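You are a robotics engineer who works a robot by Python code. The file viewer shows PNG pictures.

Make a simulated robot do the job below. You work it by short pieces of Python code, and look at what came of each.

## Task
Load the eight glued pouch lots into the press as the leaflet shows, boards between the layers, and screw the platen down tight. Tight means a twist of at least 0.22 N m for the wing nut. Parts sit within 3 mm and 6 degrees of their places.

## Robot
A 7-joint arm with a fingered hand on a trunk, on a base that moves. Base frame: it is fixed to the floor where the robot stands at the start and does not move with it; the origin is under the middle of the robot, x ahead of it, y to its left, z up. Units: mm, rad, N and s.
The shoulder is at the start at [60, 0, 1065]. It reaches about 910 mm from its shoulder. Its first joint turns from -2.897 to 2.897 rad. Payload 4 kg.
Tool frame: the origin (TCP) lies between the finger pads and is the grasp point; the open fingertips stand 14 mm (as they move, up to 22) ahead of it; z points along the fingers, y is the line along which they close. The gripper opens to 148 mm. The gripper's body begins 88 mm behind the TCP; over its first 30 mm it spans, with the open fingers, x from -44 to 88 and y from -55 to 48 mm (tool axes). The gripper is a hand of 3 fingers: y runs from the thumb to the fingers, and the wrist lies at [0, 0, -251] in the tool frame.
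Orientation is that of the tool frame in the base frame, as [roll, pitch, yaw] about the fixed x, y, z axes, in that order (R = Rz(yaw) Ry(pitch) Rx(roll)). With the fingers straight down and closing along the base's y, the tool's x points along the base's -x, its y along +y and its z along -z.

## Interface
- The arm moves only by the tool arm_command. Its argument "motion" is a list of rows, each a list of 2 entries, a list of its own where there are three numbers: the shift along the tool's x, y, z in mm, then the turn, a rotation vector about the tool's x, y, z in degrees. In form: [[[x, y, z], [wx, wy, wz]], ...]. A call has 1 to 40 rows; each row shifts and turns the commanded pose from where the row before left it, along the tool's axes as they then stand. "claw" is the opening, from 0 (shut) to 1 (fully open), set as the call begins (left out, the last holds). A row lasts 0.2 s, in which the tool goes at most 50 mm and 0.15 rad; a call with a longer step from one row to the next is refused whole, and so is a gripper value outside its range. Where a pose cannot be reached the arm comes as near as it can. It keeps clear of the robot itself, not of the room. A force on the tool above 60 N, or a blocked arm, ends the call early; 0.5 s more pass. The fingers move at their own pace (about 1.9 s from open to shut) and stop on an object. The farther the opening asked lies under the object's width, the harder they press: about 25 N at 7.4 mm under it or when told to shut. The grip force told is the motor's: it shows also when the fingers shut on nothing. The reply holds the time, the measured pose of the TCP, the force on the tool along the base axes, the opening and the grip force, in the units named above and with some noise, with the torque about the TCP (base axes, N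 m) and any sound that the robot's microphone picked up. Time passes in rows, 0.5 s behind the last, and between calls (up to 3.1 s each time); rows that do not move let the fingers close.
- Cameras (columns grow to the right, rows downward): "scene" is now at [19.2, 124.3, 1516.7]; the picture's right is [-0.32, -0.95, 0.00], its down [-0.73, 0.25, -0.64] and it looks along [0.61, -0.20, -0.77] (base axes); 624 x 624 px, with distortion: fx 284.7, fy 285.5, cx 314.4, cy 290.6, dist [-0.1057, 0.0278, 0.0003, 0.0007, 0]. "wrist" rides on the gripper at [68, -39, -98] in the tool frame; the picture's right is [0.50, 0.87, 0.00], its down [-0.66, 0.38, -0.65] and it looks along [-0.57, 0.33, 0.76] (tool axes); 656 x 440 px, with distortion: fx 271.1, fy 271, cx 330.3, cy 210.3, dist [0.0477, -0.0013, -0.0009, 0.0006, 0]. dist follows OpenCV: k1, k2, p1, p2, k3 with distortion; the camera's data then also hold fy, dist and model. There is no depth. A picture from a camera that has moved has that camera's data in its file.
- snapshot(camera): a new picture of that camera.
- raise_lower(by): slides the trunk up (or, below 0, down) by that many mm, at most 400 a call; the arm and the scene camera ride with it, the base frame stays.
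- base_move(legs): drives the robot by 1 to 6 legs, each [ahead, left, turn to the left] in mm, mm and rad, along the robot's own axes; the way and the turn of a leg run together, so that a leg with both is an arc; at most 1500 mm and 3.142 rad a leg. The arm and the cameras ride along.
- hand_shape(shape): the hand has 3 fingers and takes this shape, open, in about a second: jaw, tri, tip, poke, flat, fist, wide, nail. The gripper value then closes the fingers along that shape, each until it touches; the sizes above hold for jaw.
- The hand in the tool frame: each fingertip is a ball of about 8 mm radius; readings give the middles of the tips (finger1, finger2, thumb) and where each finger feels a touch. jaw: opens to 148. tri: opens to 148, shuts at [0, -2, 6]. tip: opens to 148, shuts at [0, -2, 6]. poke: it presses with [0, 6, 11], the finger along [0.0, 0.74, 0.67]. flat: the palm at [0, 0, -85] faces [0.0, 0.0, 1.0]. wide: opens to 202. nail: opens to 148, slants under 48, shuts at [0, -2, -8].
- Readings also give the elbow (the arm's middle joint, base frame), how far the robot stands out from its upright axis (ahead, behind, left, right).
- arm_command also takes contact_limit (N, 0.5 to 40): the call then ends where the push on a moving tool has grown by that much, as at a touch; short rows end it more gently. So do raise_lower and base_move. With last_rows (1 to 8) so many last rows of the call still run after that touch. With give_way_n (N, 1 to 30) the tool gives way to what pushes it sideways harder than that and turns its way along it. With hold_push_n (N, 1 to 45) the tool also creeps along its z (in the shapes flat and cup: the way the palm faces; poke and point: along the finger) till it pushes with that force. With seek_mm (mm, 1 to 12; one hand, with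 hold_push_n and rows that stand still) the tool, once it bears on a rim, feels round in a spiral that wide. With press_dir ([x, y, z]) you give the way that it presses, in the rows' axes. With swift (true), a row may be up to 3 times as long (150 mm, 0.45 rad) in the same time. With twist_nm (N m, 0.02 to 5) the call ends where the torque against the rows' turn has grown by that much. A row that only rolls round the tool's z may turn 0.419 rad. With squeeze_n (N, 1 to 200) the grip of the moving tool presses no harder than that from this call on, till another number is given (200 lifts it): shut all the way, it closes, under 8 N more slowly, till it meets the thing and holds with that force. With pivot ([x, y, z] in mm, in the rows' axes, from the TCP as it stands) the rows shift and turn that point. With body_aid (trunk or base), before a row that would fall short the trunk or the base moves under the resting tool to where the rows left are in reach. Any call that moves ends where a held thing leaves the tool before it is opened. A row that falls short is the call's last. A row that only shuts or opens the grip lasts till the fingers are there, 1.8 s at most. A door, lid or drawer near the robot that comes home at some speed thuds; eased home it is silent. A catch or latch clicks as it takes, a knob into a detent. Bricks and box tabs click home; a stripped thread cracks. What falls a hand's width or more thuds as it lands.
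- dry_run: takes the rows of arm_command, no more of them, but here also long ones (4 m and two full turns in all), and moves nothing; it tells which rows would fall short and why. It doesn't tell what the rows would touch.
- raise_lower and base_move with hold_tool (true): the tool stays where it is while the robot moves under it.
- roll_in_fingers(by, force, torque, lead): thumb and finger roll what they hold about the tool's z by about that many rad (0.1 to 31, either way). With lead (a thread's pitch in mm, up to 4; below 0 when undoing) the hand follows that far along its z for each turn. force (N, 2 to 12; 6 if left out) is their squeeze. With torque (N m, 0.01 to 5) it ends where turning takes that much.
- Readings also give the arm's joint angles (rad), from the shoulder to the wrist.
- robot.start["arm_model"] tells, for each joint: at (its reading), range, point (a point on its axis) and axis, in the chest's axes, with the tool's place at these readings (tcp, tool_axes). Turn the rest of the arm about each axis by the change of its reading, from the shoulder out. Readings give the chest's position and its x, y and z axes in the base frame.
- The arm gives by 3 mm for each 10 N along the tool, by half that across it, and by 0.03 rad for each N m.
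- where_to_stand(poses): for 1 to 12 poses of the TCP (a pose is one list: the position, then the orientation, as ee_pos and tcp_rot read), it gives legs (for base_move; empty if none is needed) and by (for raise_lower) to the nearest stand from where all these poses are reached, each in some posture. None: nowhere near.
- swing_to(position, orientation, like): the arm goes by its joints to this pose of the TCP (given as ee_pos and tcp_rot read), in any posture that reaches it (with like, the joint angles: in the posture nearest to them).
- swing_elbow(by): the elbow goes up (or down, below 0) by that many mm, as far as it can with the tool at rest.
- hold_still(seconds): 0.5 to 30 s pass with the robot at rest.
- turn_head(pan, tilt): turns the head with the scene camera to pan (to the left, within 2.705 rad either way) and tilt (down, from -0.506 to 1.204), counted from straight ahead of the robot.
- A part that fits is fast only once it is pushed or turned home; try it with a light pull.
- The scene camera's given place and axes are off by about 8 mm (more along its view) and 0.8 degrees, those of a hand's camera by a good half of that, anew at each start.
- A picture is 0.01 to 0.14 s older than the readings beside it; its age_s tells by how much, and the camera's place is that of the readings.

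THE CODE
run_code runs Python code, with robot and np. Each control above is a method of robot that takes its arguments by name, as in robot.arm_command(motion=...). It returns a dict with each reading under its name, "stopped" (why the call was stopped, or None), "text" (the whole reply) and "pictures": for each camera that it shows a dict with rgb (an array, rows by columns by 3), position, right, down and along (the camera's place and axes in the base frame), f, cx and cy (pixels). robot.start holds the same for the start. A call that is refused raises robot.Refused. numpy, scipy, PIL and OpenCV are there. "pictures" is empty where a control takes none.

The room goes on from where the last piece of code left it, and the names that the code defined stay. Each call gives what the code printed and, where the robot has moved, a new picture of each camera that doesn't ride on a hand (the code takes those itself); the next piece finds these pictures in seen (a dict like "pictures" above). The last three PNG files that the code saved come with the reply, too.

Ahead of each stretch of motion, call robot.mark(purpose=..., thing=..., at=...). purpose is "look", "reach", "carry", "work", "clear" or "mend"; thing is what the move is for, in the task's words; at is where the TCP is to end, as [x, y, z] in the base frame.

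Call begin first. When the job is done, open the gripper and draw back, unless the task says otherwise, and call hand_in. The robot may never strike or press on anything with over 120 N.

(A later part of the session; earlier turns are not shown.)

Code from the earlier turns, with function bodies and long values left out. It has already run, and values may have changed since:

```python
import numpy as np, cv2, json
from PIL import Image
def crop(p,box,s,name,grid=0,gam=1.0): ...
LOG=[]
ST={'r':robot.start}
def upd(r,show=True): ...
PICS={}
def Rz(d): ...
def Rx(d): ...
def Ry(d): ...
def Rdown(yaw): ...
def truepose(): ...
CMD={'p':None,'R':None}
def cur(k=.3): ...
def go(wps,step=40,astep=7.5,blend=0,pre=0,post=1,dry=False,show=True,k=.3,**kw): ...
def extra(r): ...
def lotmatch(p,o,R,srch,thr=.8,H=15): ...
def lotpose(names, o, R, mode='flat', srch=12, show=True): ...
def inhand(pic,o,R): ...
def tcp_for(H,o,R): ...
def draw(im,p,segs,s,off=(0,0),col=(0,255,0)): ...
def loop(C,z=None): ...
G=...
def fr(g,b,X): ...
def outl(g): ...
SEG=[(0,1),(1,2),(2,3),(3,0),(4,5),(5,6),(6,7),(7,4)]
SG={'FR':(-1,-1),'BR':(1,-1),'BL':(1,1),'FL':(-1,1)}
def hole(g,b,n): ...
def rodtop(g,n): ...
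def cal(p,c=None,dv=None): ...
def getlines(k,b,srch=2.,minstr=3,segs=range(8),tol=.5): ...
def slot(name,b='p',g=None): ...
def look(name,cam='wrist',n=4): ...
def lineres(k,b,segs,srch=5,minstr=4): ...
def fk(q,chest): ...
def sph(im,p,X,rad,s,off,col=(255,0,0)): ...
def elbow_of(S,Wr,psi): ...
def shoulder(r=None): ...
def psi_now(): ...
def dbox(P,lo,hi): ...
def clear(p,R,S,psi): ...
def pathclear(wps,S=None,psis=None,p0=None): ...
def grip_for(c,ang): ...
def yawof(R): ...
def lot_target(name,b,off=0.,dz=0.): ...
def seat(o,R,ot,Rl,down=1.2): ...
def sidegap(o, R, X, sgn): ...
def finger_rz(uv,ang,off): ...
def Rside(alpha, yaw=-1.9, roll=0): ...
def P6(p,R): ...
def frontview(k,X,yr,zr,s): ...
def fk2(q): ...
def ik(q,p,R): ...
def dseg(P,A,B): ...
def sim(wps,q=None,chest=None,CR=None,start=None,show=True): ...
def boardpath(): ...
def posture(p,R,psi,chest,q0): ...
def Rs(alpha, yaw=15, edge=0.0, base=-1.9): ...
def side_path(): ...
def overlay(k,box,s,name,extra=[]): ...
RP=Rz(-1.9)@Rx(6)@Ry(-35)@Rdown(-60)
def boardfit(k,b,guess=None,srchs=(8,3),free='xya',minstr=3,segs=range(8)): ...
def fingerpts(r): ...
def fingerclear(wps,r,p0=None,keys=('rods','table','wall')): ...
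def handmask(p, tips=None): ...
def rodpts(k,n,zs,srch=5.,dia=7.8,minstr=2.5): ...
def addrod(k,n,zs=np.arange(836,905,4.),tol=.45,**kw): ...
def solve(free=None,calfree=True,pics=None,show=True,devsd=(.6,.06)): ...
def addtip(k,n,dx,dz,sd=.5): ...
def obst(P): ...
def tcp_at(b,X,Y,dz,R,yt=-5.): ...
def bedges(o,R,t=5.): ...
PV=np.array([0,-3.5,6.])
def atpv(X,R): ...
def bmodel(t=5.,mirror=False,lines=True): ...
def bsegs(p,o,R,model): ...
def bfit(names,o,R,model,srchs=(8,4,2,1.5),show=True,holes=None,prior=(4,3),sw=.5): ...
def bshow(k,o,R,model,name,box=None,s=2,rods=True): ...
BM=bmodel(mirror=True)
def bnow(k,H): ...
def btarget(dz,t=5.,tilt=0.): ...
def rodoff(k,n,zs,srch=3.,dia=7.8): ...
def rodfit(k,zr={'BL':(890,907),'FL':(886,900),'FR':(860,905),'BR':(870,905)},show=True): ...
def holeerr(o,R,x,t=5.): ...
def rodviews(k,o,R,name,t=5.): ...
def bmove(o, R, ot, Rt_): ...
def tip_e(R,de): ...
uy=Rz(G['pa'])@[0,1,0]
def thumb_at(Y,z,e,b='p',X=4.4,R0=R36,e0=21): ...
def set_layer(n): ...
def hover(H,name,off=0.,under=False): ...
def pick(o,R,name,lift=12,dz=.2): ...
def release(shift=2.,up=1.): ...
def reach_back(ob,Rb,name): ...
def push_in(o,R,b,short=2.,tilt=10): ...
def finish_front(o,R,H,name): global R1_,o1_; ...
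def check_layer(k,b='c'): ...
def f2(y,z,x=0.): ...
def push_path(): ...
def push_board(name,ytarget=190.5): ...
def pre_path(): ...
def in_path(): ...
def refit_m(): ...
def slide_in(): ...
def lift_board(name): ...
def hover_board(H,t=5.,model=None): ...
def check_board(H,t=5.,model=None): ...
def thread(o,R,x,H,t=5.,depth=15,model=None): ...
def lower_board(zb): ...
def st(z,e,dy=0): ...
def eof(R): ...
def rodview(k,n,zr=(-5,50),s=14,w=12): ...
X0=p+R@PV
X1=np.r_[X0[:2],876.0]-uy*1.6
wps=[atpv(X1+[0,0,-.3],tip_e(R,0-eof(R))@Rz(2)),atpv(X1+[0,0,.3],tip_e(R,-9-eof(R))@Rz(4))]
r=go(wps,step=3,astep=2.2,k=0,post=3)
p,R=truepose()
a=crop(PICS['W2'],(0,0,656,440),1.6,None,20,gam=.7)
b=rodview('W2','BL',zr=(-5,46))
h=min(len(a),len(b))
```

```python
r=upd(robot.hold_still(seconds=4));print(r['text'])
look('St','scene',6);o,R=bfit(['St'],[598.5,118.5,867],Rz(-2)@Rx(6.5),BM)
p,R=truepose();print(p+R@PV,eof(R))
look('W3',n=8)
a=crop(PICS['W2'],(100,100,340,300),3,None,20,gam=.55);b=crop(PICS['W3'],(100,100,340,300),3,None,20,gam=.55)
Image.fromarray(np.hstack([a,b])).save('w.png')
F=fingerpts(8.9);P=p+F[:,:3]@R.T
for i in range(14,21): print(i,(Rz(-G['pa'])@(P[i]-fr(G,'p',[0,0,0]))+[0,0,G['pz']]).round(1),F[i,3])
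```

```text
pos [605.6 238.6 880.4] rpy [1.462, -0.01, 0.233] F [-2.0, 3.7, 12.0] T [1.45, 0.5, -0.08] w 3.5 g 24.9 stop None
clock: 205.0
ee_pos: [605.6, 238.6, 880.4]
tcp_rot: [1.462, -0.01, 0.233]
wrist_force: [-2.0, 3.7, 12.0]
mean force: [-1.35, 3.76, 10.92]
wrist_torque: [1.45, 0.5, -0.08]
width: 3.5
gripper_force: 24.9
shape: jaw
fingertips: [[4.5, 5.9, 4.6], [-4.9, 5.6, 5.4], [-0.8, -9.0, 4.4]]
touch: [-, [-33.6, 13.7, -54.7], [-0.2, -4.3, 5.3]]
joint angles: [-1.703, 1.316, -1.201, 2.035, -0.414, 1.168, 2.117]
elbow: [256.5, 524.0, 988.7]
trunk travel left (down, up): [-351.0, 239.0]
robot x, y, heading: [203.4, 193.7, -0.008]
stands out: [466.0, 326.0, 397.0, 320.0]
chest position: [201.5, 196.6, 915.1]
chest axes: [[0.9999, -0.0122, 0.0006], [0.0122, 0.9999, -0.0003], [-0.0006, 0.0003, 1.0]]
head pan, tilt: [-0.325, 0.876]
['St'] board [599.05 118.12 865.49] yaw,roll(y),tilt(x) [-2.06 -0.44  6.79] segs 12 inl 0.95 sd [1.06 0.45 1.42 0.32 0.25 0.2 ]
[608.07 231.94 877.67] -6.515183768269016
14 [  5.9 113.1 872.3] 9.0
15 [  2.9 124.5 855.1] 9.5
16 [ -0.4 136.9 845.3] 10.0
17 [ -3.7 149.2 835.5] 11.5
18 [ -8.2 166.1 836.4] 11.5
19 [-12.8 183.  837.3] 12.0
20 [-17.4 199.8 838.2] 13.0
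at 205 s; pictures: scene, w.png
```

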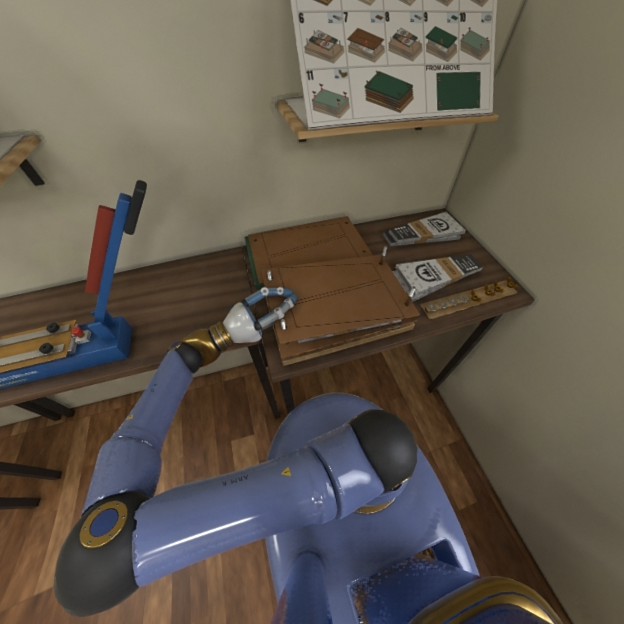

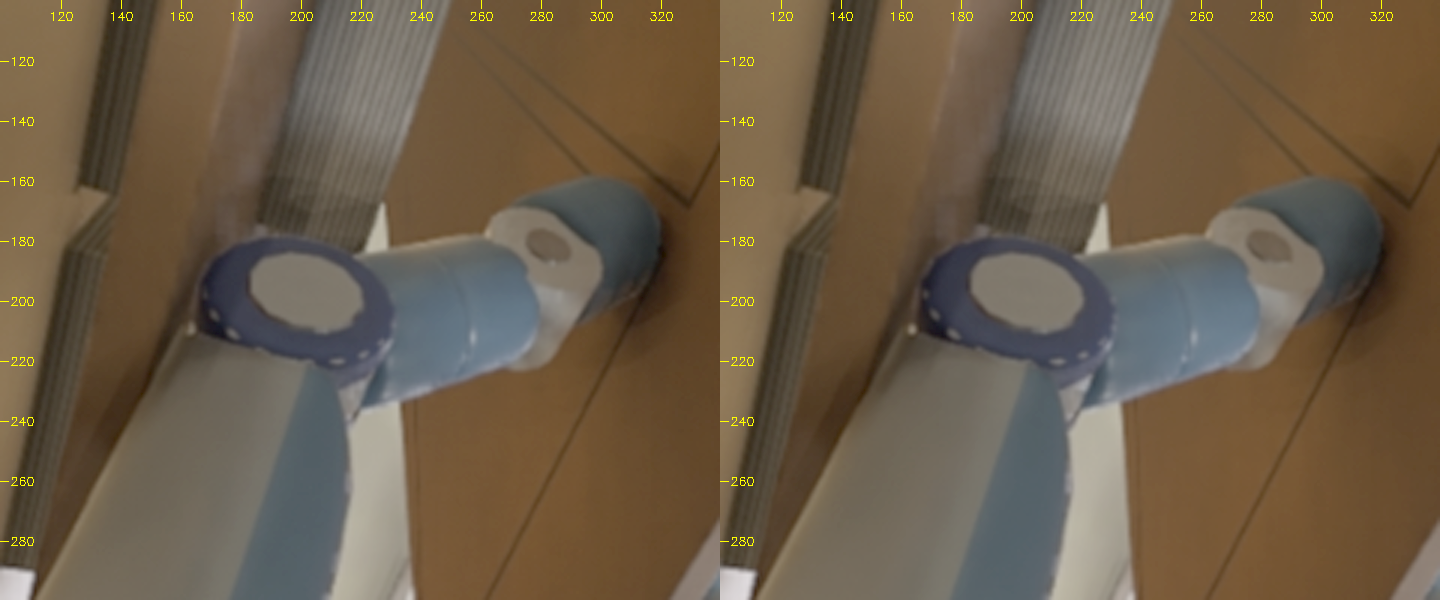

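```python
print('RP',RP.round(2),[ (l['clock'],l.get('touch')) for l in LOG[-12:]])
p,R=cur(0);X0=p+R@PV;Rr=R@Rz(-4);e0=eof(Rr)
def hk(Y,z,t=52,r=28.,X=0.):
    R=Rz(G['pa'])@Rx(t)@Rdown(-90);P=fr(G,'p',[X,Y,0]);P[2]=z
    return (P-R@[0,r/2,6],R)
print(hk(-164,832))
w1_=[atpv(np.r_[X0[:2],878.3]+uy*.8,tip_e(Rr,12-e0))]
w2_=[atpv(np.r_[X0[:2],881.5]+uy*.8,tip_e(Rr,18-e0)),atpv(np.r_[X0[:2],892]+uy*72,tip_e(Rr,26-e0)),([600,325,915],Rs(55,18)),([590,320,965],Ry(-15)@Rdown(-70))]
q=sim(w1_+w2_)
print(fingerclear(w1_+w2_,26,keys=('rods',)))
w3_=[([590,-20,960],Rz(-2)@Rx(25)@Rdown(-88)),hk(-200,880),hk(-182,836),hk(-161,832)]
q2=sim(w3_,q=q,chest=np.array(ST['r']['chest position'])+[0,-195,0])
print(fingerclear(w3_,28,p0=(np.array([590,125,965.]),Ry(-15)@Rdown(-70)),keys=('rods','table')))
```

```text
RP [[ 0.72  0.38  0.58]
 [ 0.42 -0.9   0.07]
 [ 0.55  0.19 -0.81]] [(178.2, None), (180.3, None), (182.2, [None, None, [0.3, -9.1, 3.5]]), (186.2, [[28.8, 10.0, -27.0], [-34.3, 10.3, -54.9], [0.2, -6.3, 5.1]]), (189.5, [[29.5, 9.9, -28.7], [-34.3, 10.3, -55.2], [0.2, -6.4, 6.1]]), (191.7, [[28.5, 10.6, -28.5], [-33.9, 11.0, -55.2], [-0.5, -7.0, 5.3]]), (194.4, [None, None, [-0.2, -6.5, 5.0]]), (195.9, [None, None, [-0.4, -4.8, 4.8]]), (197.3, [None, None, [-0.3, -2.9, 4.9]]), (198.7, [None, None, [0.4, -1.1, 2.7]]), (201.0, [None, [-34.1, 13.0, -54.4], [0.4, -4.9, 4.9]]), (205.0, [None, [-33.6, 13.7, -54.7], [-0.2, -4.3, 5.3]])]
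(array([593.08, -41.46, 846.73]), array([[ 1.  , -0.02,  0.03],
       [-0.03, -0.62,  0.79],
       [ 0.  , -0.79, -0.62]]))
[606. 237. 883.] clear 30 table err 0.1 q [-1.72  1.07 -1.27  2.06 -0.35  1.1   2.04] elbow [ 254.  498. 1069.]
[606. 237. 887.] clear 40 rods err 0.1 q [-1.74  0.98 -1.31  2.07 -0.33  1.08  2.02] elbow [ 252.  483. 1094.]
[609. 307. 898.] clear 53 rods err 0.0 q [-1.76  0.91 -1.29  1.88 -0.24  1.26  1.99] elbow [ 249.  471. 1112.]
[600. 325. 915.] clear 57 lever err 0.1 q [-1.79  0.49 -1.34  1.87 -0.13  1.26  1.78] elbow [ 262.  365. 1209.]
[590. 320. 965.] clear 61 lever err 0.1 q [-2.59  0.32 -2.34  2.02  0.19  1.09  1.39] elbow [ 207.  262. 1243.]
[(5, 'rods'), (8, 'rods'), (9, 'rods'), (38, 'rods'), (44, 'rods')]
[590. -20. 960.] clear 89 ledge err 0.0 q [-2.18  0.02 -2.55  1.91  0.43  1.43  1.09] elbow [ 291.   -6. 1253.]
[592. -77. 895.] clear 95 ledge err 0.3 q [-1.97 -0.4  -2.56  1.89  0.53  1.47  0.82] elbow [ 340. -138. 1214.]
[592. -59. 851.] clear 70 rods err 0.2 q [-2.01 -0.45 -2.56  1.98  0.53  1.33  0.77] elbow [ 351. -150. 1205.]
[593. -38. 847.] clear 49 rods err 0.2 q [-2.02 -0.44 -2.55  2.03  0.56  1.29  0.77] elbow [ 352. -144. 1208.]
[(43, 'rods'), (37, 'rods'), (42, 'table'), (33, 'rods')]
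at 205 s; pictures: none, as the robot has not moved
```

```python
robot.mark(purpose='clear',thing='board 2',at=[590,320,965])
r=go(w1_,step=3,astep=5,k=0,post=0)
r=go(w2_[:1],step=1.2,astep=2,k=0,post=2,claw=.25)
print(r['fingertips'],r.get('mean force'))
look('W3',n=4);Image.fromarray(crop(PICS['W3'],(0,0,656,440),1.4,None,20,gam=.7)).save('w.png')
```

```text
pos [606.3 237.  882. ] rpy [1.767, -0.036, 0.225] F [1.4, 2.3, 0.6] T [-0.15, -0.01, -0.02] w 4.4 g 25.2 stop None
  true [604.94 237.51 882.06] err [-1.34  0.41 -0.87] [-0.25  0.07 -0.1 ] rows 5
  > touch: [-, -, [-0.6, -4.7, 3.3]]
  > joints allow a turn about the tool's z of: [1.92, -5.76]
pos [606.  236.8 886. ] rpy [1.876, -0.07, 0.219] F [0.9, -0.1, -0.7] T [0.0, -0.01, -0.03] w 37.2 g 0.0 stop None
  true [605.06 236.93 884.41] err [-1.2   0.34 -2.21] [ 0.1  -0.22 -0.15] rows 6
  > mean force: [0.1, 0.0, -0.36]
  > joints allow a turn about the tool's z of: [2.094, -5.585]
[[22.1, 13.6, 6.2], [-23.2, 12.8, 6.0], [0.7, -26.9, 6.6]] [0.1, 0.0, -0.36]
at 208 s; pictures: scene, w.png
```

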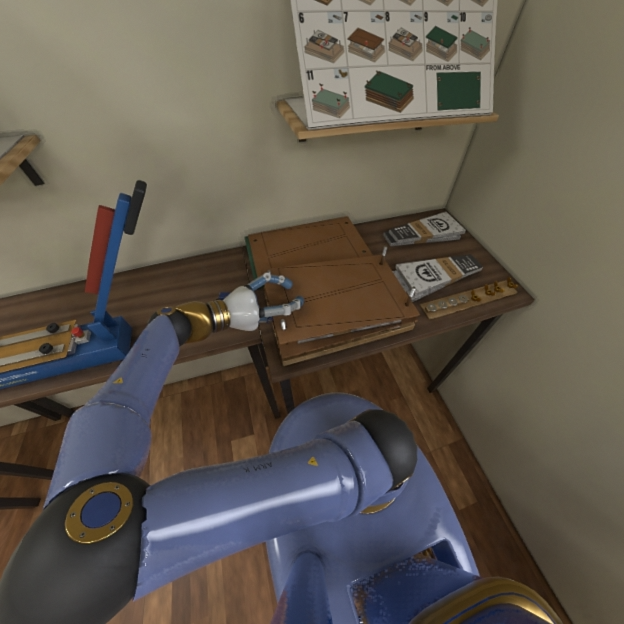

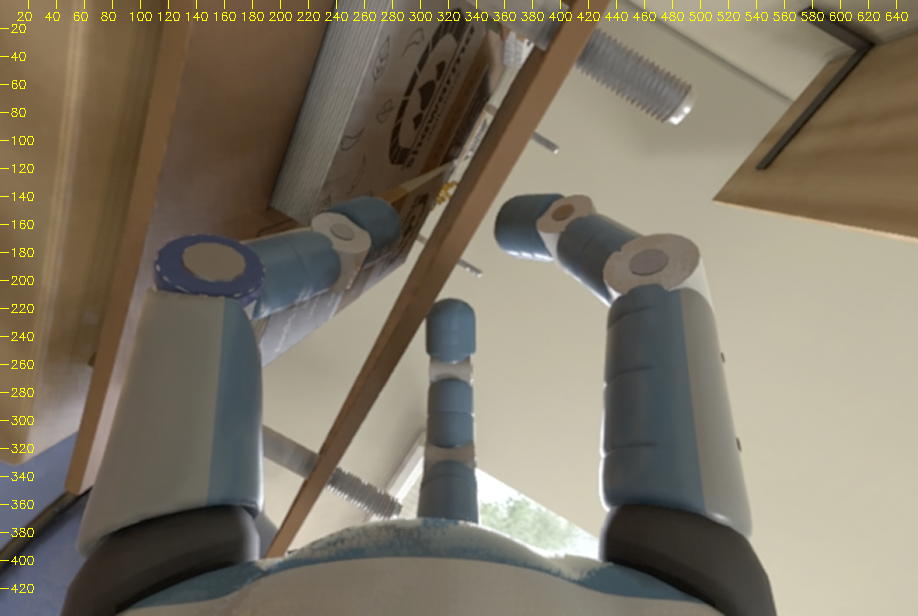

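```python
wps=[w2_[1]+(25,),w2_[2],w2_[3]]
r=go(wps,step=30,blend=1,post=0,k=0)
robot.mark(purpose='mend',thing='board 2: reach its low far edge',at=hk(-182,836)[0].tolist())
r=upd(robot.base_move(legs=[[0,-193,0.008]]));CMD['p']=None;print(r['robot x, y, heading'],r['elbow'])
w3_=[([590,-20,955],Rz(-2)@Rx(25)@Rdown(-88)),hk(-200,880),hk(-184,836)+(20,)]
sim(w3_);print(fingerclear(w3_,28,keys=('rods','table')))
r=go(w3_,step=38,blend=1,post=2,claw=.27);print(r['fingertips'])
look('W4',n=6);look('St','scene',6)
o,R=bfit(['St'],[598.5,118.5,866],Rz(-2)@Rx(6.9),BM);ob2,Rb2=bfit(['W4'],o+[0,0,1],R,BM,srchs=(6,3,2,1.5))
x=rodfit('W4',{'BL':(893,907),'FL':(893,907),'FR':(860,905),'BR':(860,905)})
bshow('W4',ob2,Rb2,BM,'w.png',s=1.6)
```

```text
pos [589.8 318.7 964. ] rpy [3.052, -0.255, 0.36] F [1.1, 0.6, 0.5] T [0.01, -0.01, -0.01] w 36.8 g 0.0 stop None
  true [590.28 319.99 964.04] err [ 0.28 -0.01 -0.96] [ 0.33 -0.45  0.08] rows 13
  > joints allow a turn about the tool's z of: [0.0, -4.363]
pos [587.  130.6 962.7] rpy [3.049, -0.25, 0.365] F [0.6, 0.6, -0.4] T [-0.02, -0.01, -0.06] w 36.8 g 0.0 stop None
[196.9, 5.5, -0.006] [200.0, 76.8, 1240.8]
[590. -20. 955.] clear 93 ledge err 0.0 q [-2.17  0.01 -2.55  1.92  0.42  1.41  1.08] elbow [ 293.   -5. 1253.]
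[592. -77. 895.] clear 95 ledge err 0.3 q [-1.96 -0.41 -2.56  1.88  0.52  1.48  0.81] elbow [ 341. -136. 1214.]
[592. -61. 851.] clear 72 rods err 0.2 q [-1.99 -0.46 -2.57  1.97  0.52  1.34  0.77] elbow [ 352. -150. 1204.]
[(40, 'rods'), (35, 'rods'), (42, 'table')]
pos [592.8 -61.1 851.2] rpy [-2.232, 0.005, -0.033] F [-0.4, -0.8, -0.1] T [0.02, 0.05, 0.0] w 39.5 g 0.1 stop None
  true [590.89 -61.59 852.31] err [-1.51 -0.15  1.58] [0.13 0.16 0.1 ] rows 14
  > mean force: [-0.06, 0.11, 0.23]
  > joints allow a turn about the tool's z of: [2.094, -4.887]
[[24.1, 14.3, 6.1], [-24.3, 13.7, 6.4], [-0.1, -27.5, 6.0]]
['St'] board [598.97 117.65 866.04] yaw,roll(y),tilt(x) [-1.99 -0.47  6.96] segs 12 inl 0.98 sd [0.58 0.28 0.72 0.36 0.25 0.2 ]
['W4'] board [597.67 118.56 868.67] yaw,roll(y),tilt(x) [-2.09 -0.63  6.82] segs 9 inl 0.99 sd [0.13 0.17 0.12 0.06 0.07 0.06]
FR off 0.13 dia 7.4; 
 rods shift [0.07 0.1  0.  ]
at 215 s; pictures: scene, w.png
```

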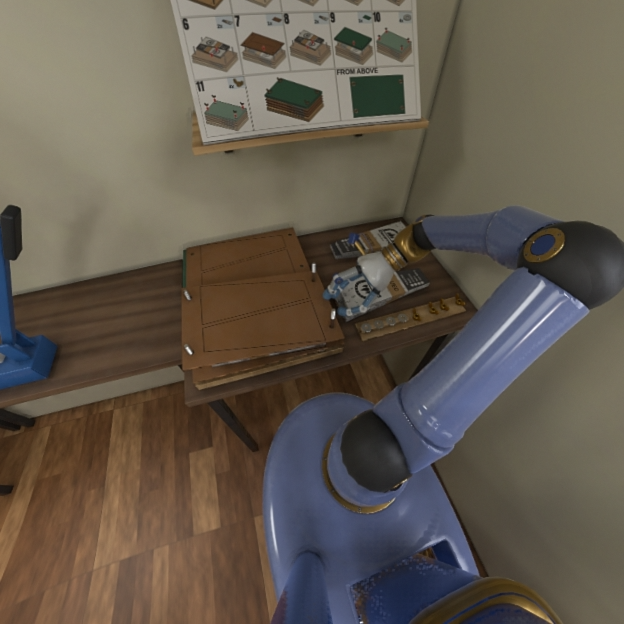

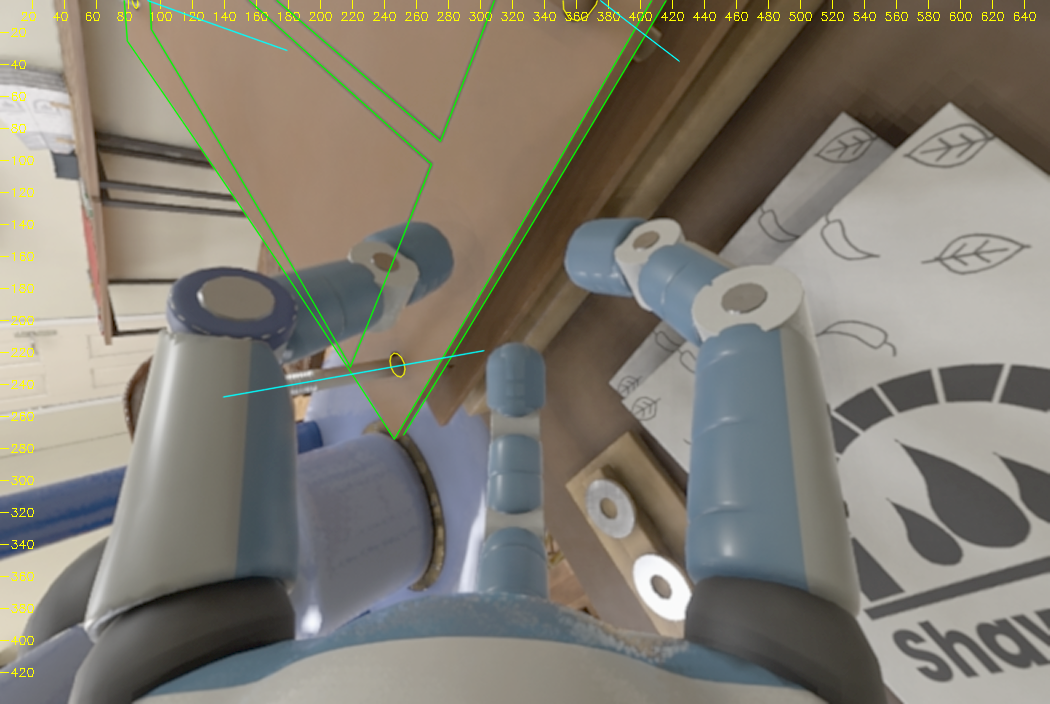

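```python
robot.mark(purpose='mend',thing='board 2: lift its far edge so that it slides down the rods',at=hk(-158,843)[0].tolist())
e=np.array([-.6,0,1.0])
f=lambda Y,z,st:(hk(Y,z)[0]-e,None,st)
r=go([f(-174,832.7,10),f(-159,832.7,5)],k=0,post=1,contact_limit=6)
if not r['stopped']:
    r=go([f(-159,840,1.5),f(-157.8,844,1.2)],k=0,post=3,contact_limit=25)
print(r['fingertips'])
look('W4',n=6);look('St','scene',6)
for z0,t0 in((866,6.9),(847,0)):
    o,R=bfit(['St'],[598.5,118.5,z0],Rz(-2)@Rx(t0),BM)
Image.fromarray(crop(PICS['W4'],(0,0,656,440),1.4,None,20,gam=.7)).save('w.png')
```

```text
pos [594.  -39.2 845.1] rpy [-2.233, 0.005, -0.033] F [0.1, -0.8, 0.0] T [0.01, 0.0, -0.03] w 39.6 g 0.0 stop None
  true [593.11 -38.02 846.63] err [-0.73 -1.55  0.2 ] [0.05 0.16 0.19] rows 6
  > touch: [-, [-27.1, 21.4, 10.5], -]
  > joints allow a turn about the tool's z of: [2.094, -4.887]
pos [592.9 -36.7 858. ] rpy [-2.231, 0.001, -0.032] F [0.6, -0.4, -1.4] T [0.0, 0.0, 0.05] w 39.6 g 0.0 stop None
  true [593.18 -35.47 857.7 ] err [-0.71 -0.2  -0.02] [0.05 0.13 0.06] rows 12
  > mean force: [0.1, -0.28, -1.03]
  > touch: [-, [-27.6, 9.8, -1.1], -]
  > joints allow a turn about the tool's z of: [2.094, -4.887]
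[[24.1, 14.3, 6.1], [-24.1, 13.3, 5.8], [-0.1, -27.5, 6.0]]
['St'] board [592.37 119.89 866.48] yaw,roll(y),tilt(x) [-2.   -0.43  4.25] segs 10 inl 0.91 sd [0.86 0.5  0.98 0.59 0.44 0.28]
['St'] board [598.9  119.13 846.97] yaw,roll(y),tilt(x) [-2.04  0.04 -2.78] segs 12 inl 0.99 sd [0.59 0.28 0.77 0.36 0.26 0.19]
at 219 s; pictures: scene, w.png
```

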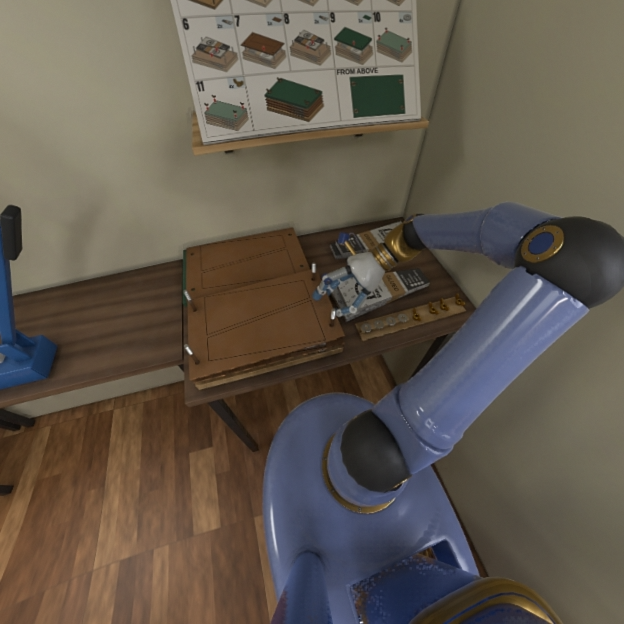

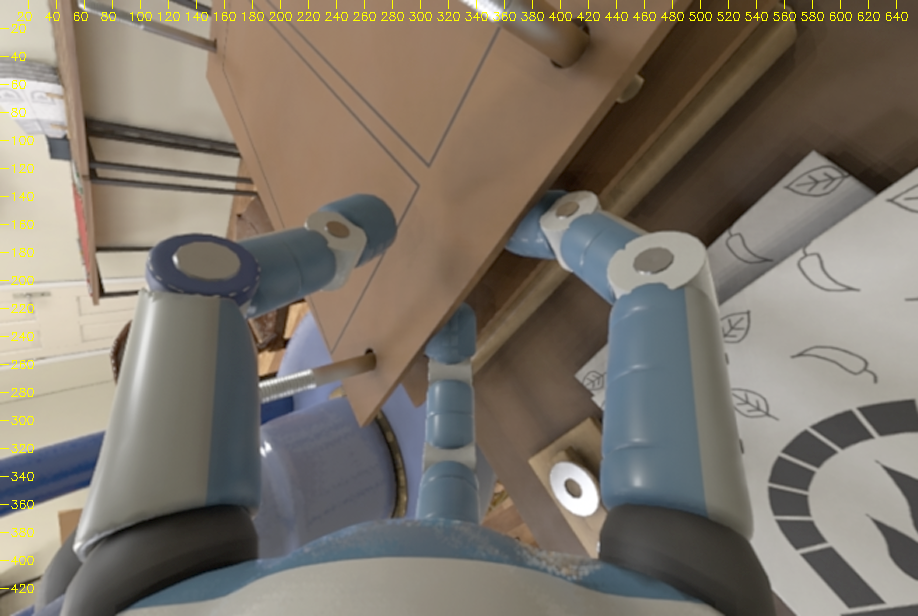

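```python
robot.mark(purpose='work',thing='board 2: lower its far edge onto the lots',at=hk(-180,832)[0].tolist())
r=go([f(-160,835,4),f(-165,833,2.5),f(-172,831.5,2.5),f(-184,835,7)],k=0,post=1)
look('W4',n=6);look('St','scene',6)
o,R=bfit(['St'],[598.5,118.5,841],Rz(-2),BM);o,R=bfit(['W4'],o+[0,0,1],R,BM,srchs=(5,3,2,1.5))
bshow('W4',o,R,BM,'w.png',s=1.4)
of,Rf=lotpose(['St'],np.array([623,-210,808.]),Rz(90),'flat',srch=20)
ob,Rb_=lotpose(['St'],np.array([800,-272,808.]),Rz(-90),'flat',srch=20)
```

```text
pos [592.4 -64.4 848.7] rpy [-2.231, 0.001, -0.032] F [0.2, 1.3, 0.4] T [-0.01, 0.02, -0.01] w 40.6 g 0.0 stop None
  true [591.73 -62.62 848.72] err [-1.27 -1.17 -0.01] [ 0.02  0.08 -0.02] rows 12
  > joints allow a turn about the tool's z of: [2.094, -4.887]
['St'] board [599.06 118.73 840.96] yaw,roll(y),tilt(x) [-1.92 -0.02  0.15] segs 12 inl 1.00 sd [0.56 0.28 0.74 0.36 0.26 0.19]
['W4'] board [598.31 120.5  841.85] yaw,roll(y),tilt(x) [-2.02 -0.18 -0.1 ] segs 10 inl 0.97 sd [0.13 0.21 0.14 0.05 0.06 0.06]
['St'] lot [ 622.91 -217.26  808.24] yaw,pitch,roll [88.32  0.    0.  ] n [37] rms 0.14
['St'] lot [ 801.61 -279.96  808.32] yaw,pitch,roll [-89.75   0.     0.  ] n [31] rms 0.15
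at 222 s; pictures: scene, w.png
```

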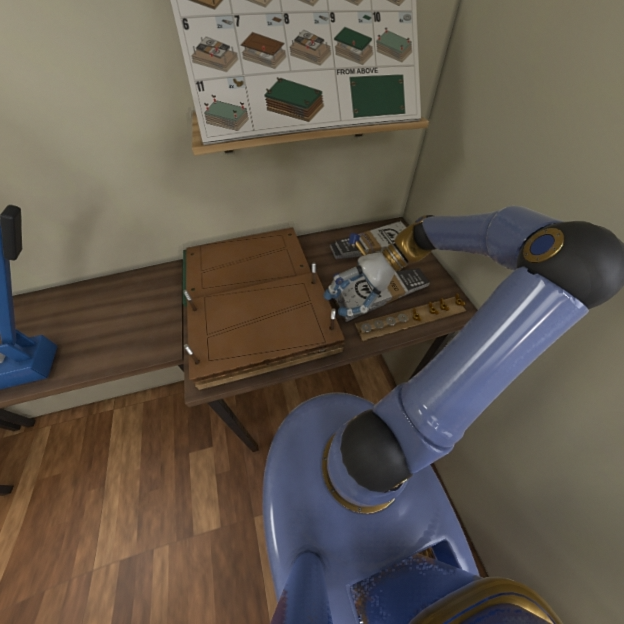

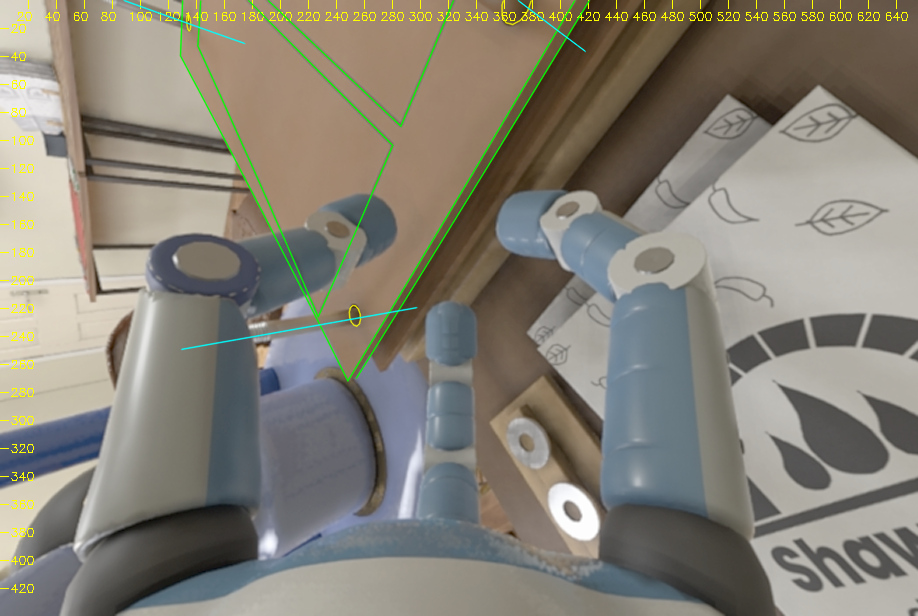

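```python
G['cx'],G['cy'],G['cz'],G['ca']=598.7,119.5,841.2,-1.97;set_layer(2);G['tz']=841.2
g,yaw=grip_for(of,yawof(Rf));print(g,yaw)
robot.mark(purpose='reach',thing='pouch lot 5',at=[*g,808.7])
Rm=Rz(-2)@Rx(30)@Rdown(-62)
wps=[([602,-125,868],Rm,22),([g[0]-3,g[1]+10,848],Rdown(yaw),25),([*g,832],None,16)]
sim(wps);print(fingerclear(wps,60,keys=('rods','table')),fingerclear(wps,82,keys=('rods','table')))
r=go(wps,claw=1,blend=1,post=2,squeeze_n=200)
look('Wb');of,Rf=lotpose(['Wb'],of,Rf,'flat',srch=14)
Image.fromarray(crop(PICS['Wb'],(0,0,656,440),1.2,None,20,gam=.8)).save('w.png')
```

```text
[ 638.64 -206.66] -7.748880793623634
[ 602. -125.  868.] clear 76 rods err 0.2 q [-1.67 -0.48 -2.08  1.86  0.07  1.25  0.66] elbow [ 309. -162. 1207.]
[ 636. -197.  848.] clear 61 ledge err 0.1 q [-1.78 -0.5  -2.01  1.82 -0.5   1.14  0.07] elbow [ 330. -160. 1204.]
[ 639. -207.  832.] clear 69 ledge err 0.2 q [-1.81 -0.54 -2.04  1.82 -0.54  1.12  0.08] elbow [ 336. -171. 1196.]
[(28, 'table'), (43, 'table'), (32, 'table')] [(19, 'table'), (34, 'table'), (32, 'table')]
pos [ 637.6 -207.2  832.8] rpy [-3.141, -0.003, 1.433] F [-0.4, 0.0, 0.5] T [-0.02, 0.0, 0.0] w 147.0 g 0.0 stop None
  true [ 638.48 -207.28  832.01] err [-0.15 -0.62  0.01] [ 0.01 -0.06 -0.07] rows 18
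  > mean force: [-0.11, -0.66, -0.21]
  > joints allow a turn about the tool's z of: [3.142, -3.491]
['Wb'] lot [ 624.97 -218.34  807.67] yaw,pitch,roll [88.32  0.    0.  ] n [60] rms 0.08
at 226 s; pictures: scene, w.png
```

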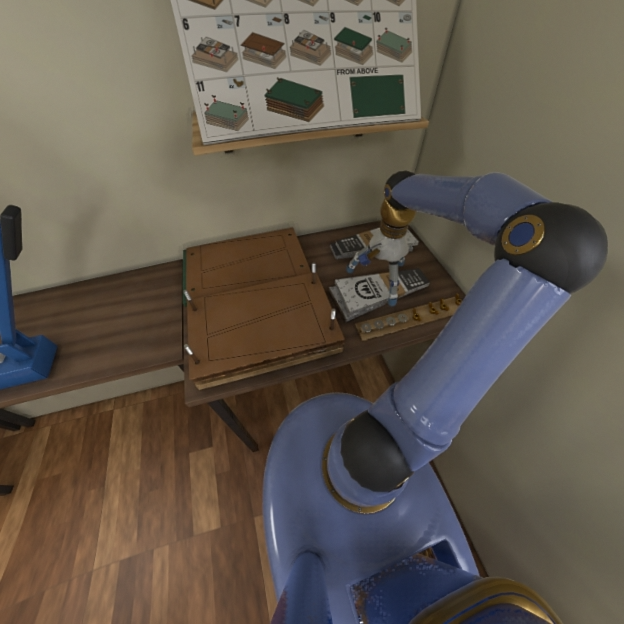

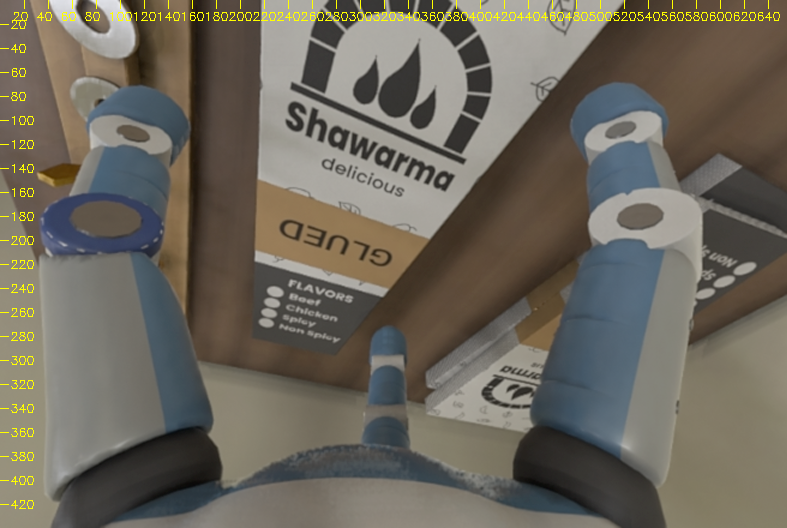

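```python
H=pick(of,Rf,'pouch lot 5',dz=.5);print(H[0])
o,R=hover(H,'back',-.9)
print(lot_target('back','t',-.9,0)[0])
overlay('Wh',(0,0,656,440),1.3,'w.png')
```

```text
pos [ 641.3 -211.   807.9] rpy [-3.141, -0.003, 1.433] F [-0.3, 0.6, -0.4] T [-0.02, -0.03, -0.01] w 147.0 g 0.1 stop None
  true [ 640.67 -208.49  808.03] err [-0.03 -0.76 -0.14] [ 0.05  0.03 -0.2 ] rows 4
  > joints allow a turn about the tool's z of: [3.142, -3.491]
pos [ 641.6 -211.2  808.1] rpy [3.14, -0.001, 1.433] F [1.1, -0.8, 0.7] T [-0.01, -0.05, 0.03] w 105.2 g 11.9 stop None
  tips [[45.9, 30.2, 7.2], [-43.4, 30.9, 5.7], [-0.5, -66.1, 5.9]]
  > mean force: [0.18, -0.28, 0.08]
  > touch: [[45.3, 25.6, 6.2], [-45.0, 25.0, 7.6], [1.0, -60.9, 4.2]]
  > joints allow a turn about the tool's z of: [3.142, -3.491]
  > mean force: [0.04, -0.07, -1.18]
  > touch: [[45.3, 23.0, 5.7], [-43.4, 22.5, 5.7], [0.1, -63.1, 2.1]]
  > joints allow a turn about the tool's z of: [3.142, -3.491]
lifted [[45.3, 28.9, 5.6], [-42.5, 27.9, 5.6], [0.1, -68.1, 4.4]] 95.8
['Wl'] lot [ 620.74 -216.59  819.27] yaw,pitch,roll [88.01 -0.25  0.21] n [59] rms 0.24
[-10.06 -18.64   0.18]
[ 636. -200.  955.] clear 42 ledge err 0.0 q [-1.72 -0.41 -1.91  1.59 -0.39  1.42 -0.02] elbow [ 317. -134. 1220.]
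[657. 110. 955.] clear 31 ledge err 0.3 q [-2.41 -0.34 -1.88  1.66 -0.33  1.39  0.7 ] elbow [ 376.  -52. 1230.]
[665. 125. 887.] clear 28 ledge err 0.0 q [-2.53 -0.44 -1.96  1.77 -0.44  1.23  0.81] elbow [ 407.  -58. 1216.]
[665. 125. 862.] clear 35 ledge err 0.0 q [-2.55 -0.47 -1.99  1.82 -0.47  1.16  0.84] elbow [ 416.  -61. 1211.]
pos [665.9 122.1 861.1] rpy [3.141, 0.005, 1.431] F [0.2, -0.2, -1.6] T [0.02, 0.0, -0.02] w 95.2 g 12.6 stop None
  true [664.44 123.35 860.6 ] err [-0.82 -1.48 -1.44] [ 0.02  0.35 -0.11] rows 19
  > mean force: [0.07, 0.46, -1.6]
  > touch: [[46.0, 23.1, 7.0], [-41.2, 22.2, 5.7], [1.1, -62.6, 2.5]]
  > joints allow a turn about the tool's z of: [2.269, -4.363]
['Wh'] lot [644.33 116.43 860.71] yaw,pitch,roll [88.    0.28  0.28] n [59] rms 0.33
want [645.42 117.43 861.8 ] 88.03872538399953
6 [1.2 0.9 1.1 1.1 1.1]
7 [-1.4 -2.2 -0.9  0.5]
0 [1.9 1.9 2.4 1.8 1.3 1.6 1.6 2.  1.4 1.  1.  1.4 0.9]
1 [3.2 3.8 2.2 0.8]
[645.42 117.43 854.8 ]
at 234 s; pictures: scene, w.png
```

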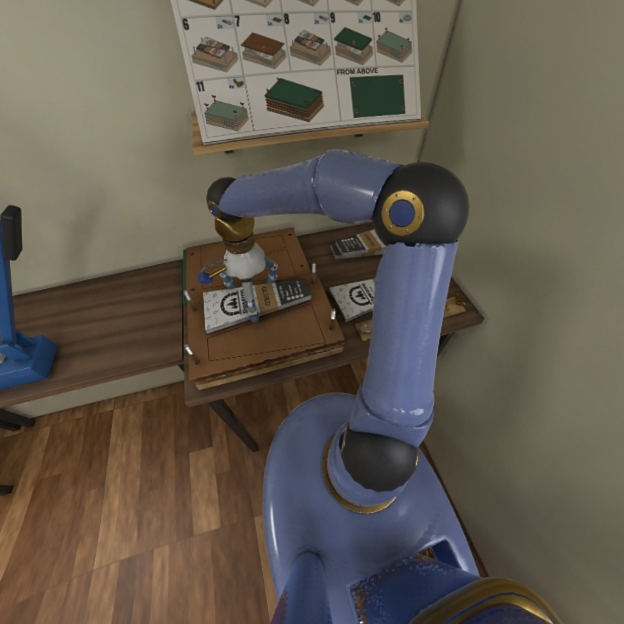

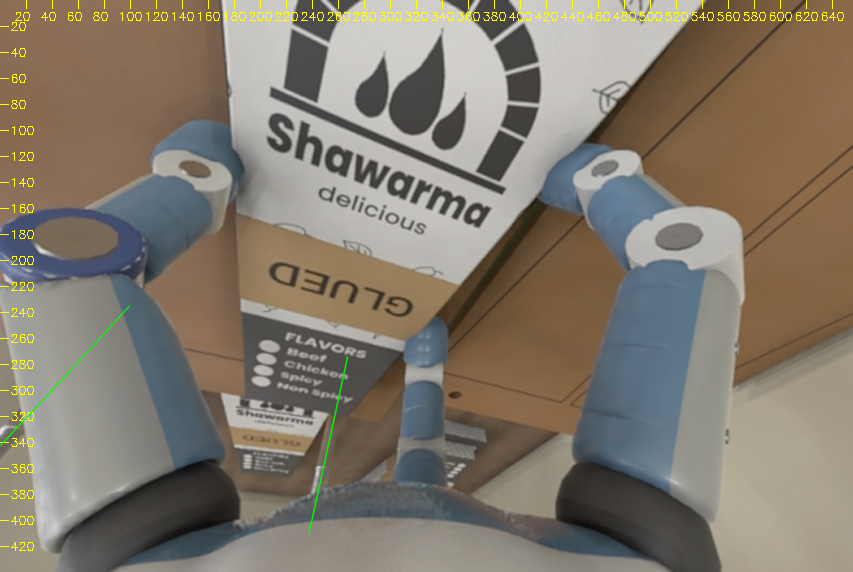

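```python
print(SEG)
x=rodfit('Wh',{n:(862,905) for n in SG})
g0=dict(G)
for k_ in 'xya': G['k'+k_]=G['c'+k_]
G['kz']=G['cz'];boardfit('Wh','k',srchs=(5,3),free='xyz')
look('St','scene',6);lotpose(['St'],o,R,'flat');bfit(['St'],[598.5,118.5,841],Rz(-2),BM)
```

```text
[(0, 1), (1, 2), (2, 3), (3, 0), (4, 5), (5, 6), (6, 7), (7, 4)]
FR off 0.68 dia 7.2; BR off -0.07 dia 8.2; 
 rods shift [-0.08  0.93 -0.01]
Wh k {'x': 597.2, 'y': 116.89, 'z': 838.63, 'a': -1.97} segs [0, 1, 7] med 0.23
['St'] lot [643.11 115.48 861.79] yaw,pitch,roll [87.87  0.28  0.28] n [52] rms 0.16
['St'] board [598.91 118.76 840.64] yaw,roll(y),tilt(x) [-1.92  0.13  0.16] segs 9 inl 0.97 sd [0.62 0.31 0.82 0.41 0.34 0.23]
at 234 s; pictures: none, as the robot has not moved
```

```python
ot,Rl=lot_target('back','t',-.4,0)
r=seat(o,R,ot,Rl)
robot.mark(purpose='clear',thing='pouch lot 5',at=[650,110,955])
release()
look('Wr');o1_,R1_=lotpose(['Wr'],ot,Rl,'flat');print(slot('back','t'));lineres('Wr','c',[0,1,3,6,7],srch=4)
look('St','scene',6);lotpose(['St'],o1_,R1_,'flat');
overlay('Wr',(0,0,656,440),1.3,'w.png')
```

```text
pos [665.6 125.4 857.2] rpy [3.137, -0.001, 1.432] F [-0.7, -0.8, 4.5] T [0.09, -0.16, -0.02] w 94.9 g 11.9 stop None
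  true [664.46 124.22 854.95] err [-1.38 -1.63  0.02] [ 0.17 -0.12 -0.13] rows 6
  > mean force: [-0.45, -0.22, 4.22]
  > touch: [[47.0, 24.3, 9.1], [-42.6, 23.3, 7.1], [1.2, -64.5, 1.7]]
  > joints allow a turn about the tool's z of: [2.269, -4.363]
pos [663.4 124.8 855.7] rpy [3.137, 0.001, 1.432] F [-0.2, 0.4, 1.5] T [0.0, 0.09, 0.01] w 128.0 g 0.0 stop None
  true [663.35 125.03 856.28] err [-0.51 -1.1   0.36] [ 0.18 -0.02 -0.16] rows 5
  > mean force: [0.03, -0.29, 1.03]
  > touch: [-, -, [0.0, -74.2, 12.4]]
  > joints allow a turn about the tool's z of: [2.269, -4.363]
[[63.0, 36.1, 5.9], [-62.4, 36.0, 5.6], [0.1, -71.3, 5.7]]
['Wr'] lot [643.29 117.73 856.04] yaw,pitch,roll [88.09  0.    0.  ] n [59] rms 0.26
(array([644.52, 117.46]), 88.03872538399952)
0 [ 0.3  0.1  0.9 -0.1 -0.7 -1.3 -0.6 -0.4 -0.6 -1.  -1.3  0. ]
6 [-1.  -1.3 -1.2 -1.4]
7 [-0.8 -0.8  0.   0.2  0.2  0.1  0.1  0.1 -0.  -0.1 -0.2 -0.3]
['St'] lot [641.45 117.32 856.51] yaw,pitch,roll [88.16  0.    0.  ] n [52] rms 0.11
at 239 s; pictures: scene, w.png
```

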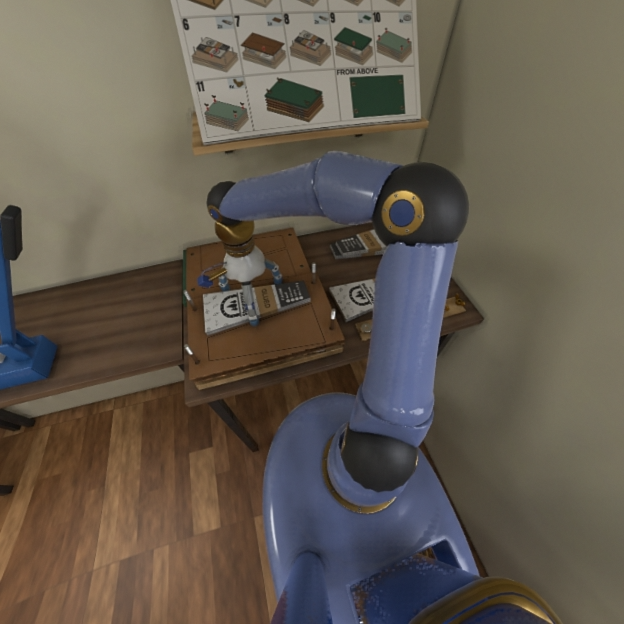

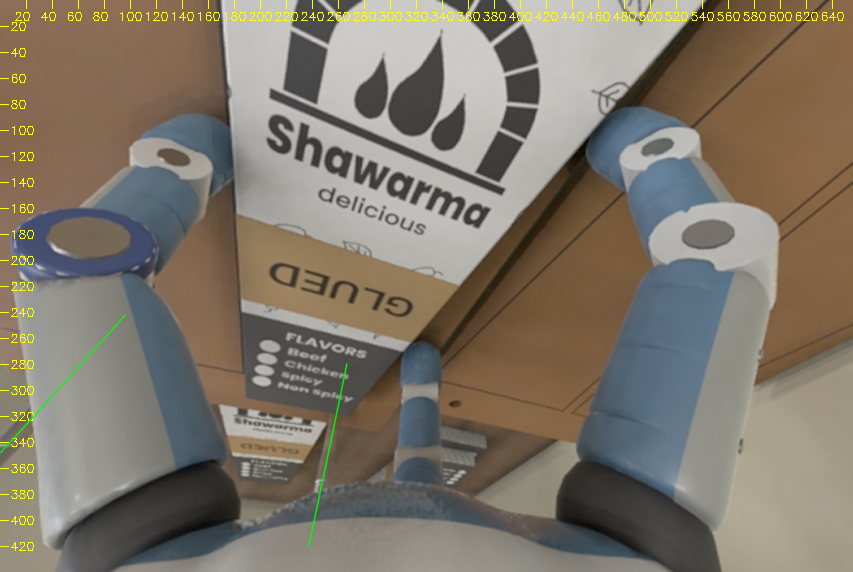

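```python
G['tz']=G['cz']=841.9
def reach_back2(ob,Rb,name):
    g,yaw=grip_for(ob,yawof(Rb));p,R=cur()
    pre=[(p+[0,0,24],None,14),([p[0]-8,p[1]-25,955],None)]
    sim(pre,show=False);go(pre[:1],post=0,show=False)
    robot.mark(purpose='reach',thing=name,at=[*g,ob[2]])
    wps=pre[1:]+[([625,-110,955],Rdown(yaw)),([668,g[1]+8,ob[2]+32],None),([700,g[1]+3,ob[2]+24],None),([g[0]-8,g[1],ob[2]+22],None,30)]
    sim(wps);print(fingerclear(wps,82,keys=('rods',)))
    r=go(wps,claw=1,blend=1,post=2,k=0)
    look('Wb');return lotpose(['Wb'],ob,Rb,'flat',srch=14)
g,yaw=grip_for(ob,yawof(Rb_));p,R=cur()
wps=[(p+[0,0,24],None,14),([p[0]-8,p[1]-25,955],None),([625,-110,955],Rdown(yaw)),([668,g[1]+8,ob[2]+32],None),([700,g[1]+3,ob[2]+24],None),([g[0]-8,g[1],ob[2]+22],None,30)]
sim(wps);print(fingerclear(wps,82,keys=('rods',)))
```

```text
[664. 126. 880.] clear 34 ledge err 0.3 q [-2.53 -0.44 -1.97  1.79 -0.44  1.2   0.82] elbow [ 408.  -58. 1216.]
[656. 101. 955.] clear 30 ledge err 0.0 q [-2.37 -0.32 -1.87  1.67 -0.32  1.38  0.67] elbow [ 369.  -53. 1233.]
[ 625. -110.  955.] clear 34 ledge err 0.3 q [-1.61 -0.29 -1.69  1.76 -0.29  1.36 -0.13] elbow [ 301.  -93. 1239.]
[ 668. -283.  840.] clear 33 ledge err 0.0 q [-1.85 -0.73 -2.07  1.53 -0.66  1.28 -0.25] elbow [ 356. -216. 1155.]
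[ 700. -288.  832.] clear 41 ledge err 0.0 q [-1.96 -0.81 -2.11  1.4  -0.7   1.32 -0.24] elbow [ 386. -222. 1135.]
[ 809. -291.  830.] clear 37 ledge err 0.0 q [-2.36 -1.09 -2.21  0.72 -0.79  1.57 -0.34] elbow [ 500. -192. 1055.]
[(70, 'rods'), (56, 'rods'), (25, 'rods'), (21, 'rods'), (168, 'rods'), (182, 'rods')]
at 239 s; pictures: none, as the robot has not moved
```

```python
robot.mark(purpose='reach',thing='pouch lot 6',at=[*g,ob[2]])
r=go(wps,claw=1,blend=1,post=2,pre=0);print(r['elbow'])
look('Wb');ob,Rb_=lotpose(['Wb'],ob,Rb_,'flat',srch=14)
Image.fromarray(crop(PICS['Wb'],(0,0,656,440),1.2,None,20,gam=.8)).save('w.png')
```

```text
pos [ 806.9 -291.7  830.6] rpy [-3.14, 0.001, 1.685] F [-0.1, -0.2, 0.2] T [-0.03, -0.04, 0.02] w 147.6 g 0.1 stop None
  true [ 808.92 -291.53  831.92] err [-0.15 -0.58  1.6 ] [-0.17  0.08  0.28] rows 23
  > mean force: [0.49, -0.2, 0.65]
  > joints allow a turn about the tool's z of: [3.316, -2.618]
[498.4, -192.8, 1049.8]
['Wb'] lot [ 805.97 -282.26  808.14] yaw,pitch,roll [-89.62   0.     0.  ] n [55] rms 0.20
at 244 s; pictures: scene, w.png
```

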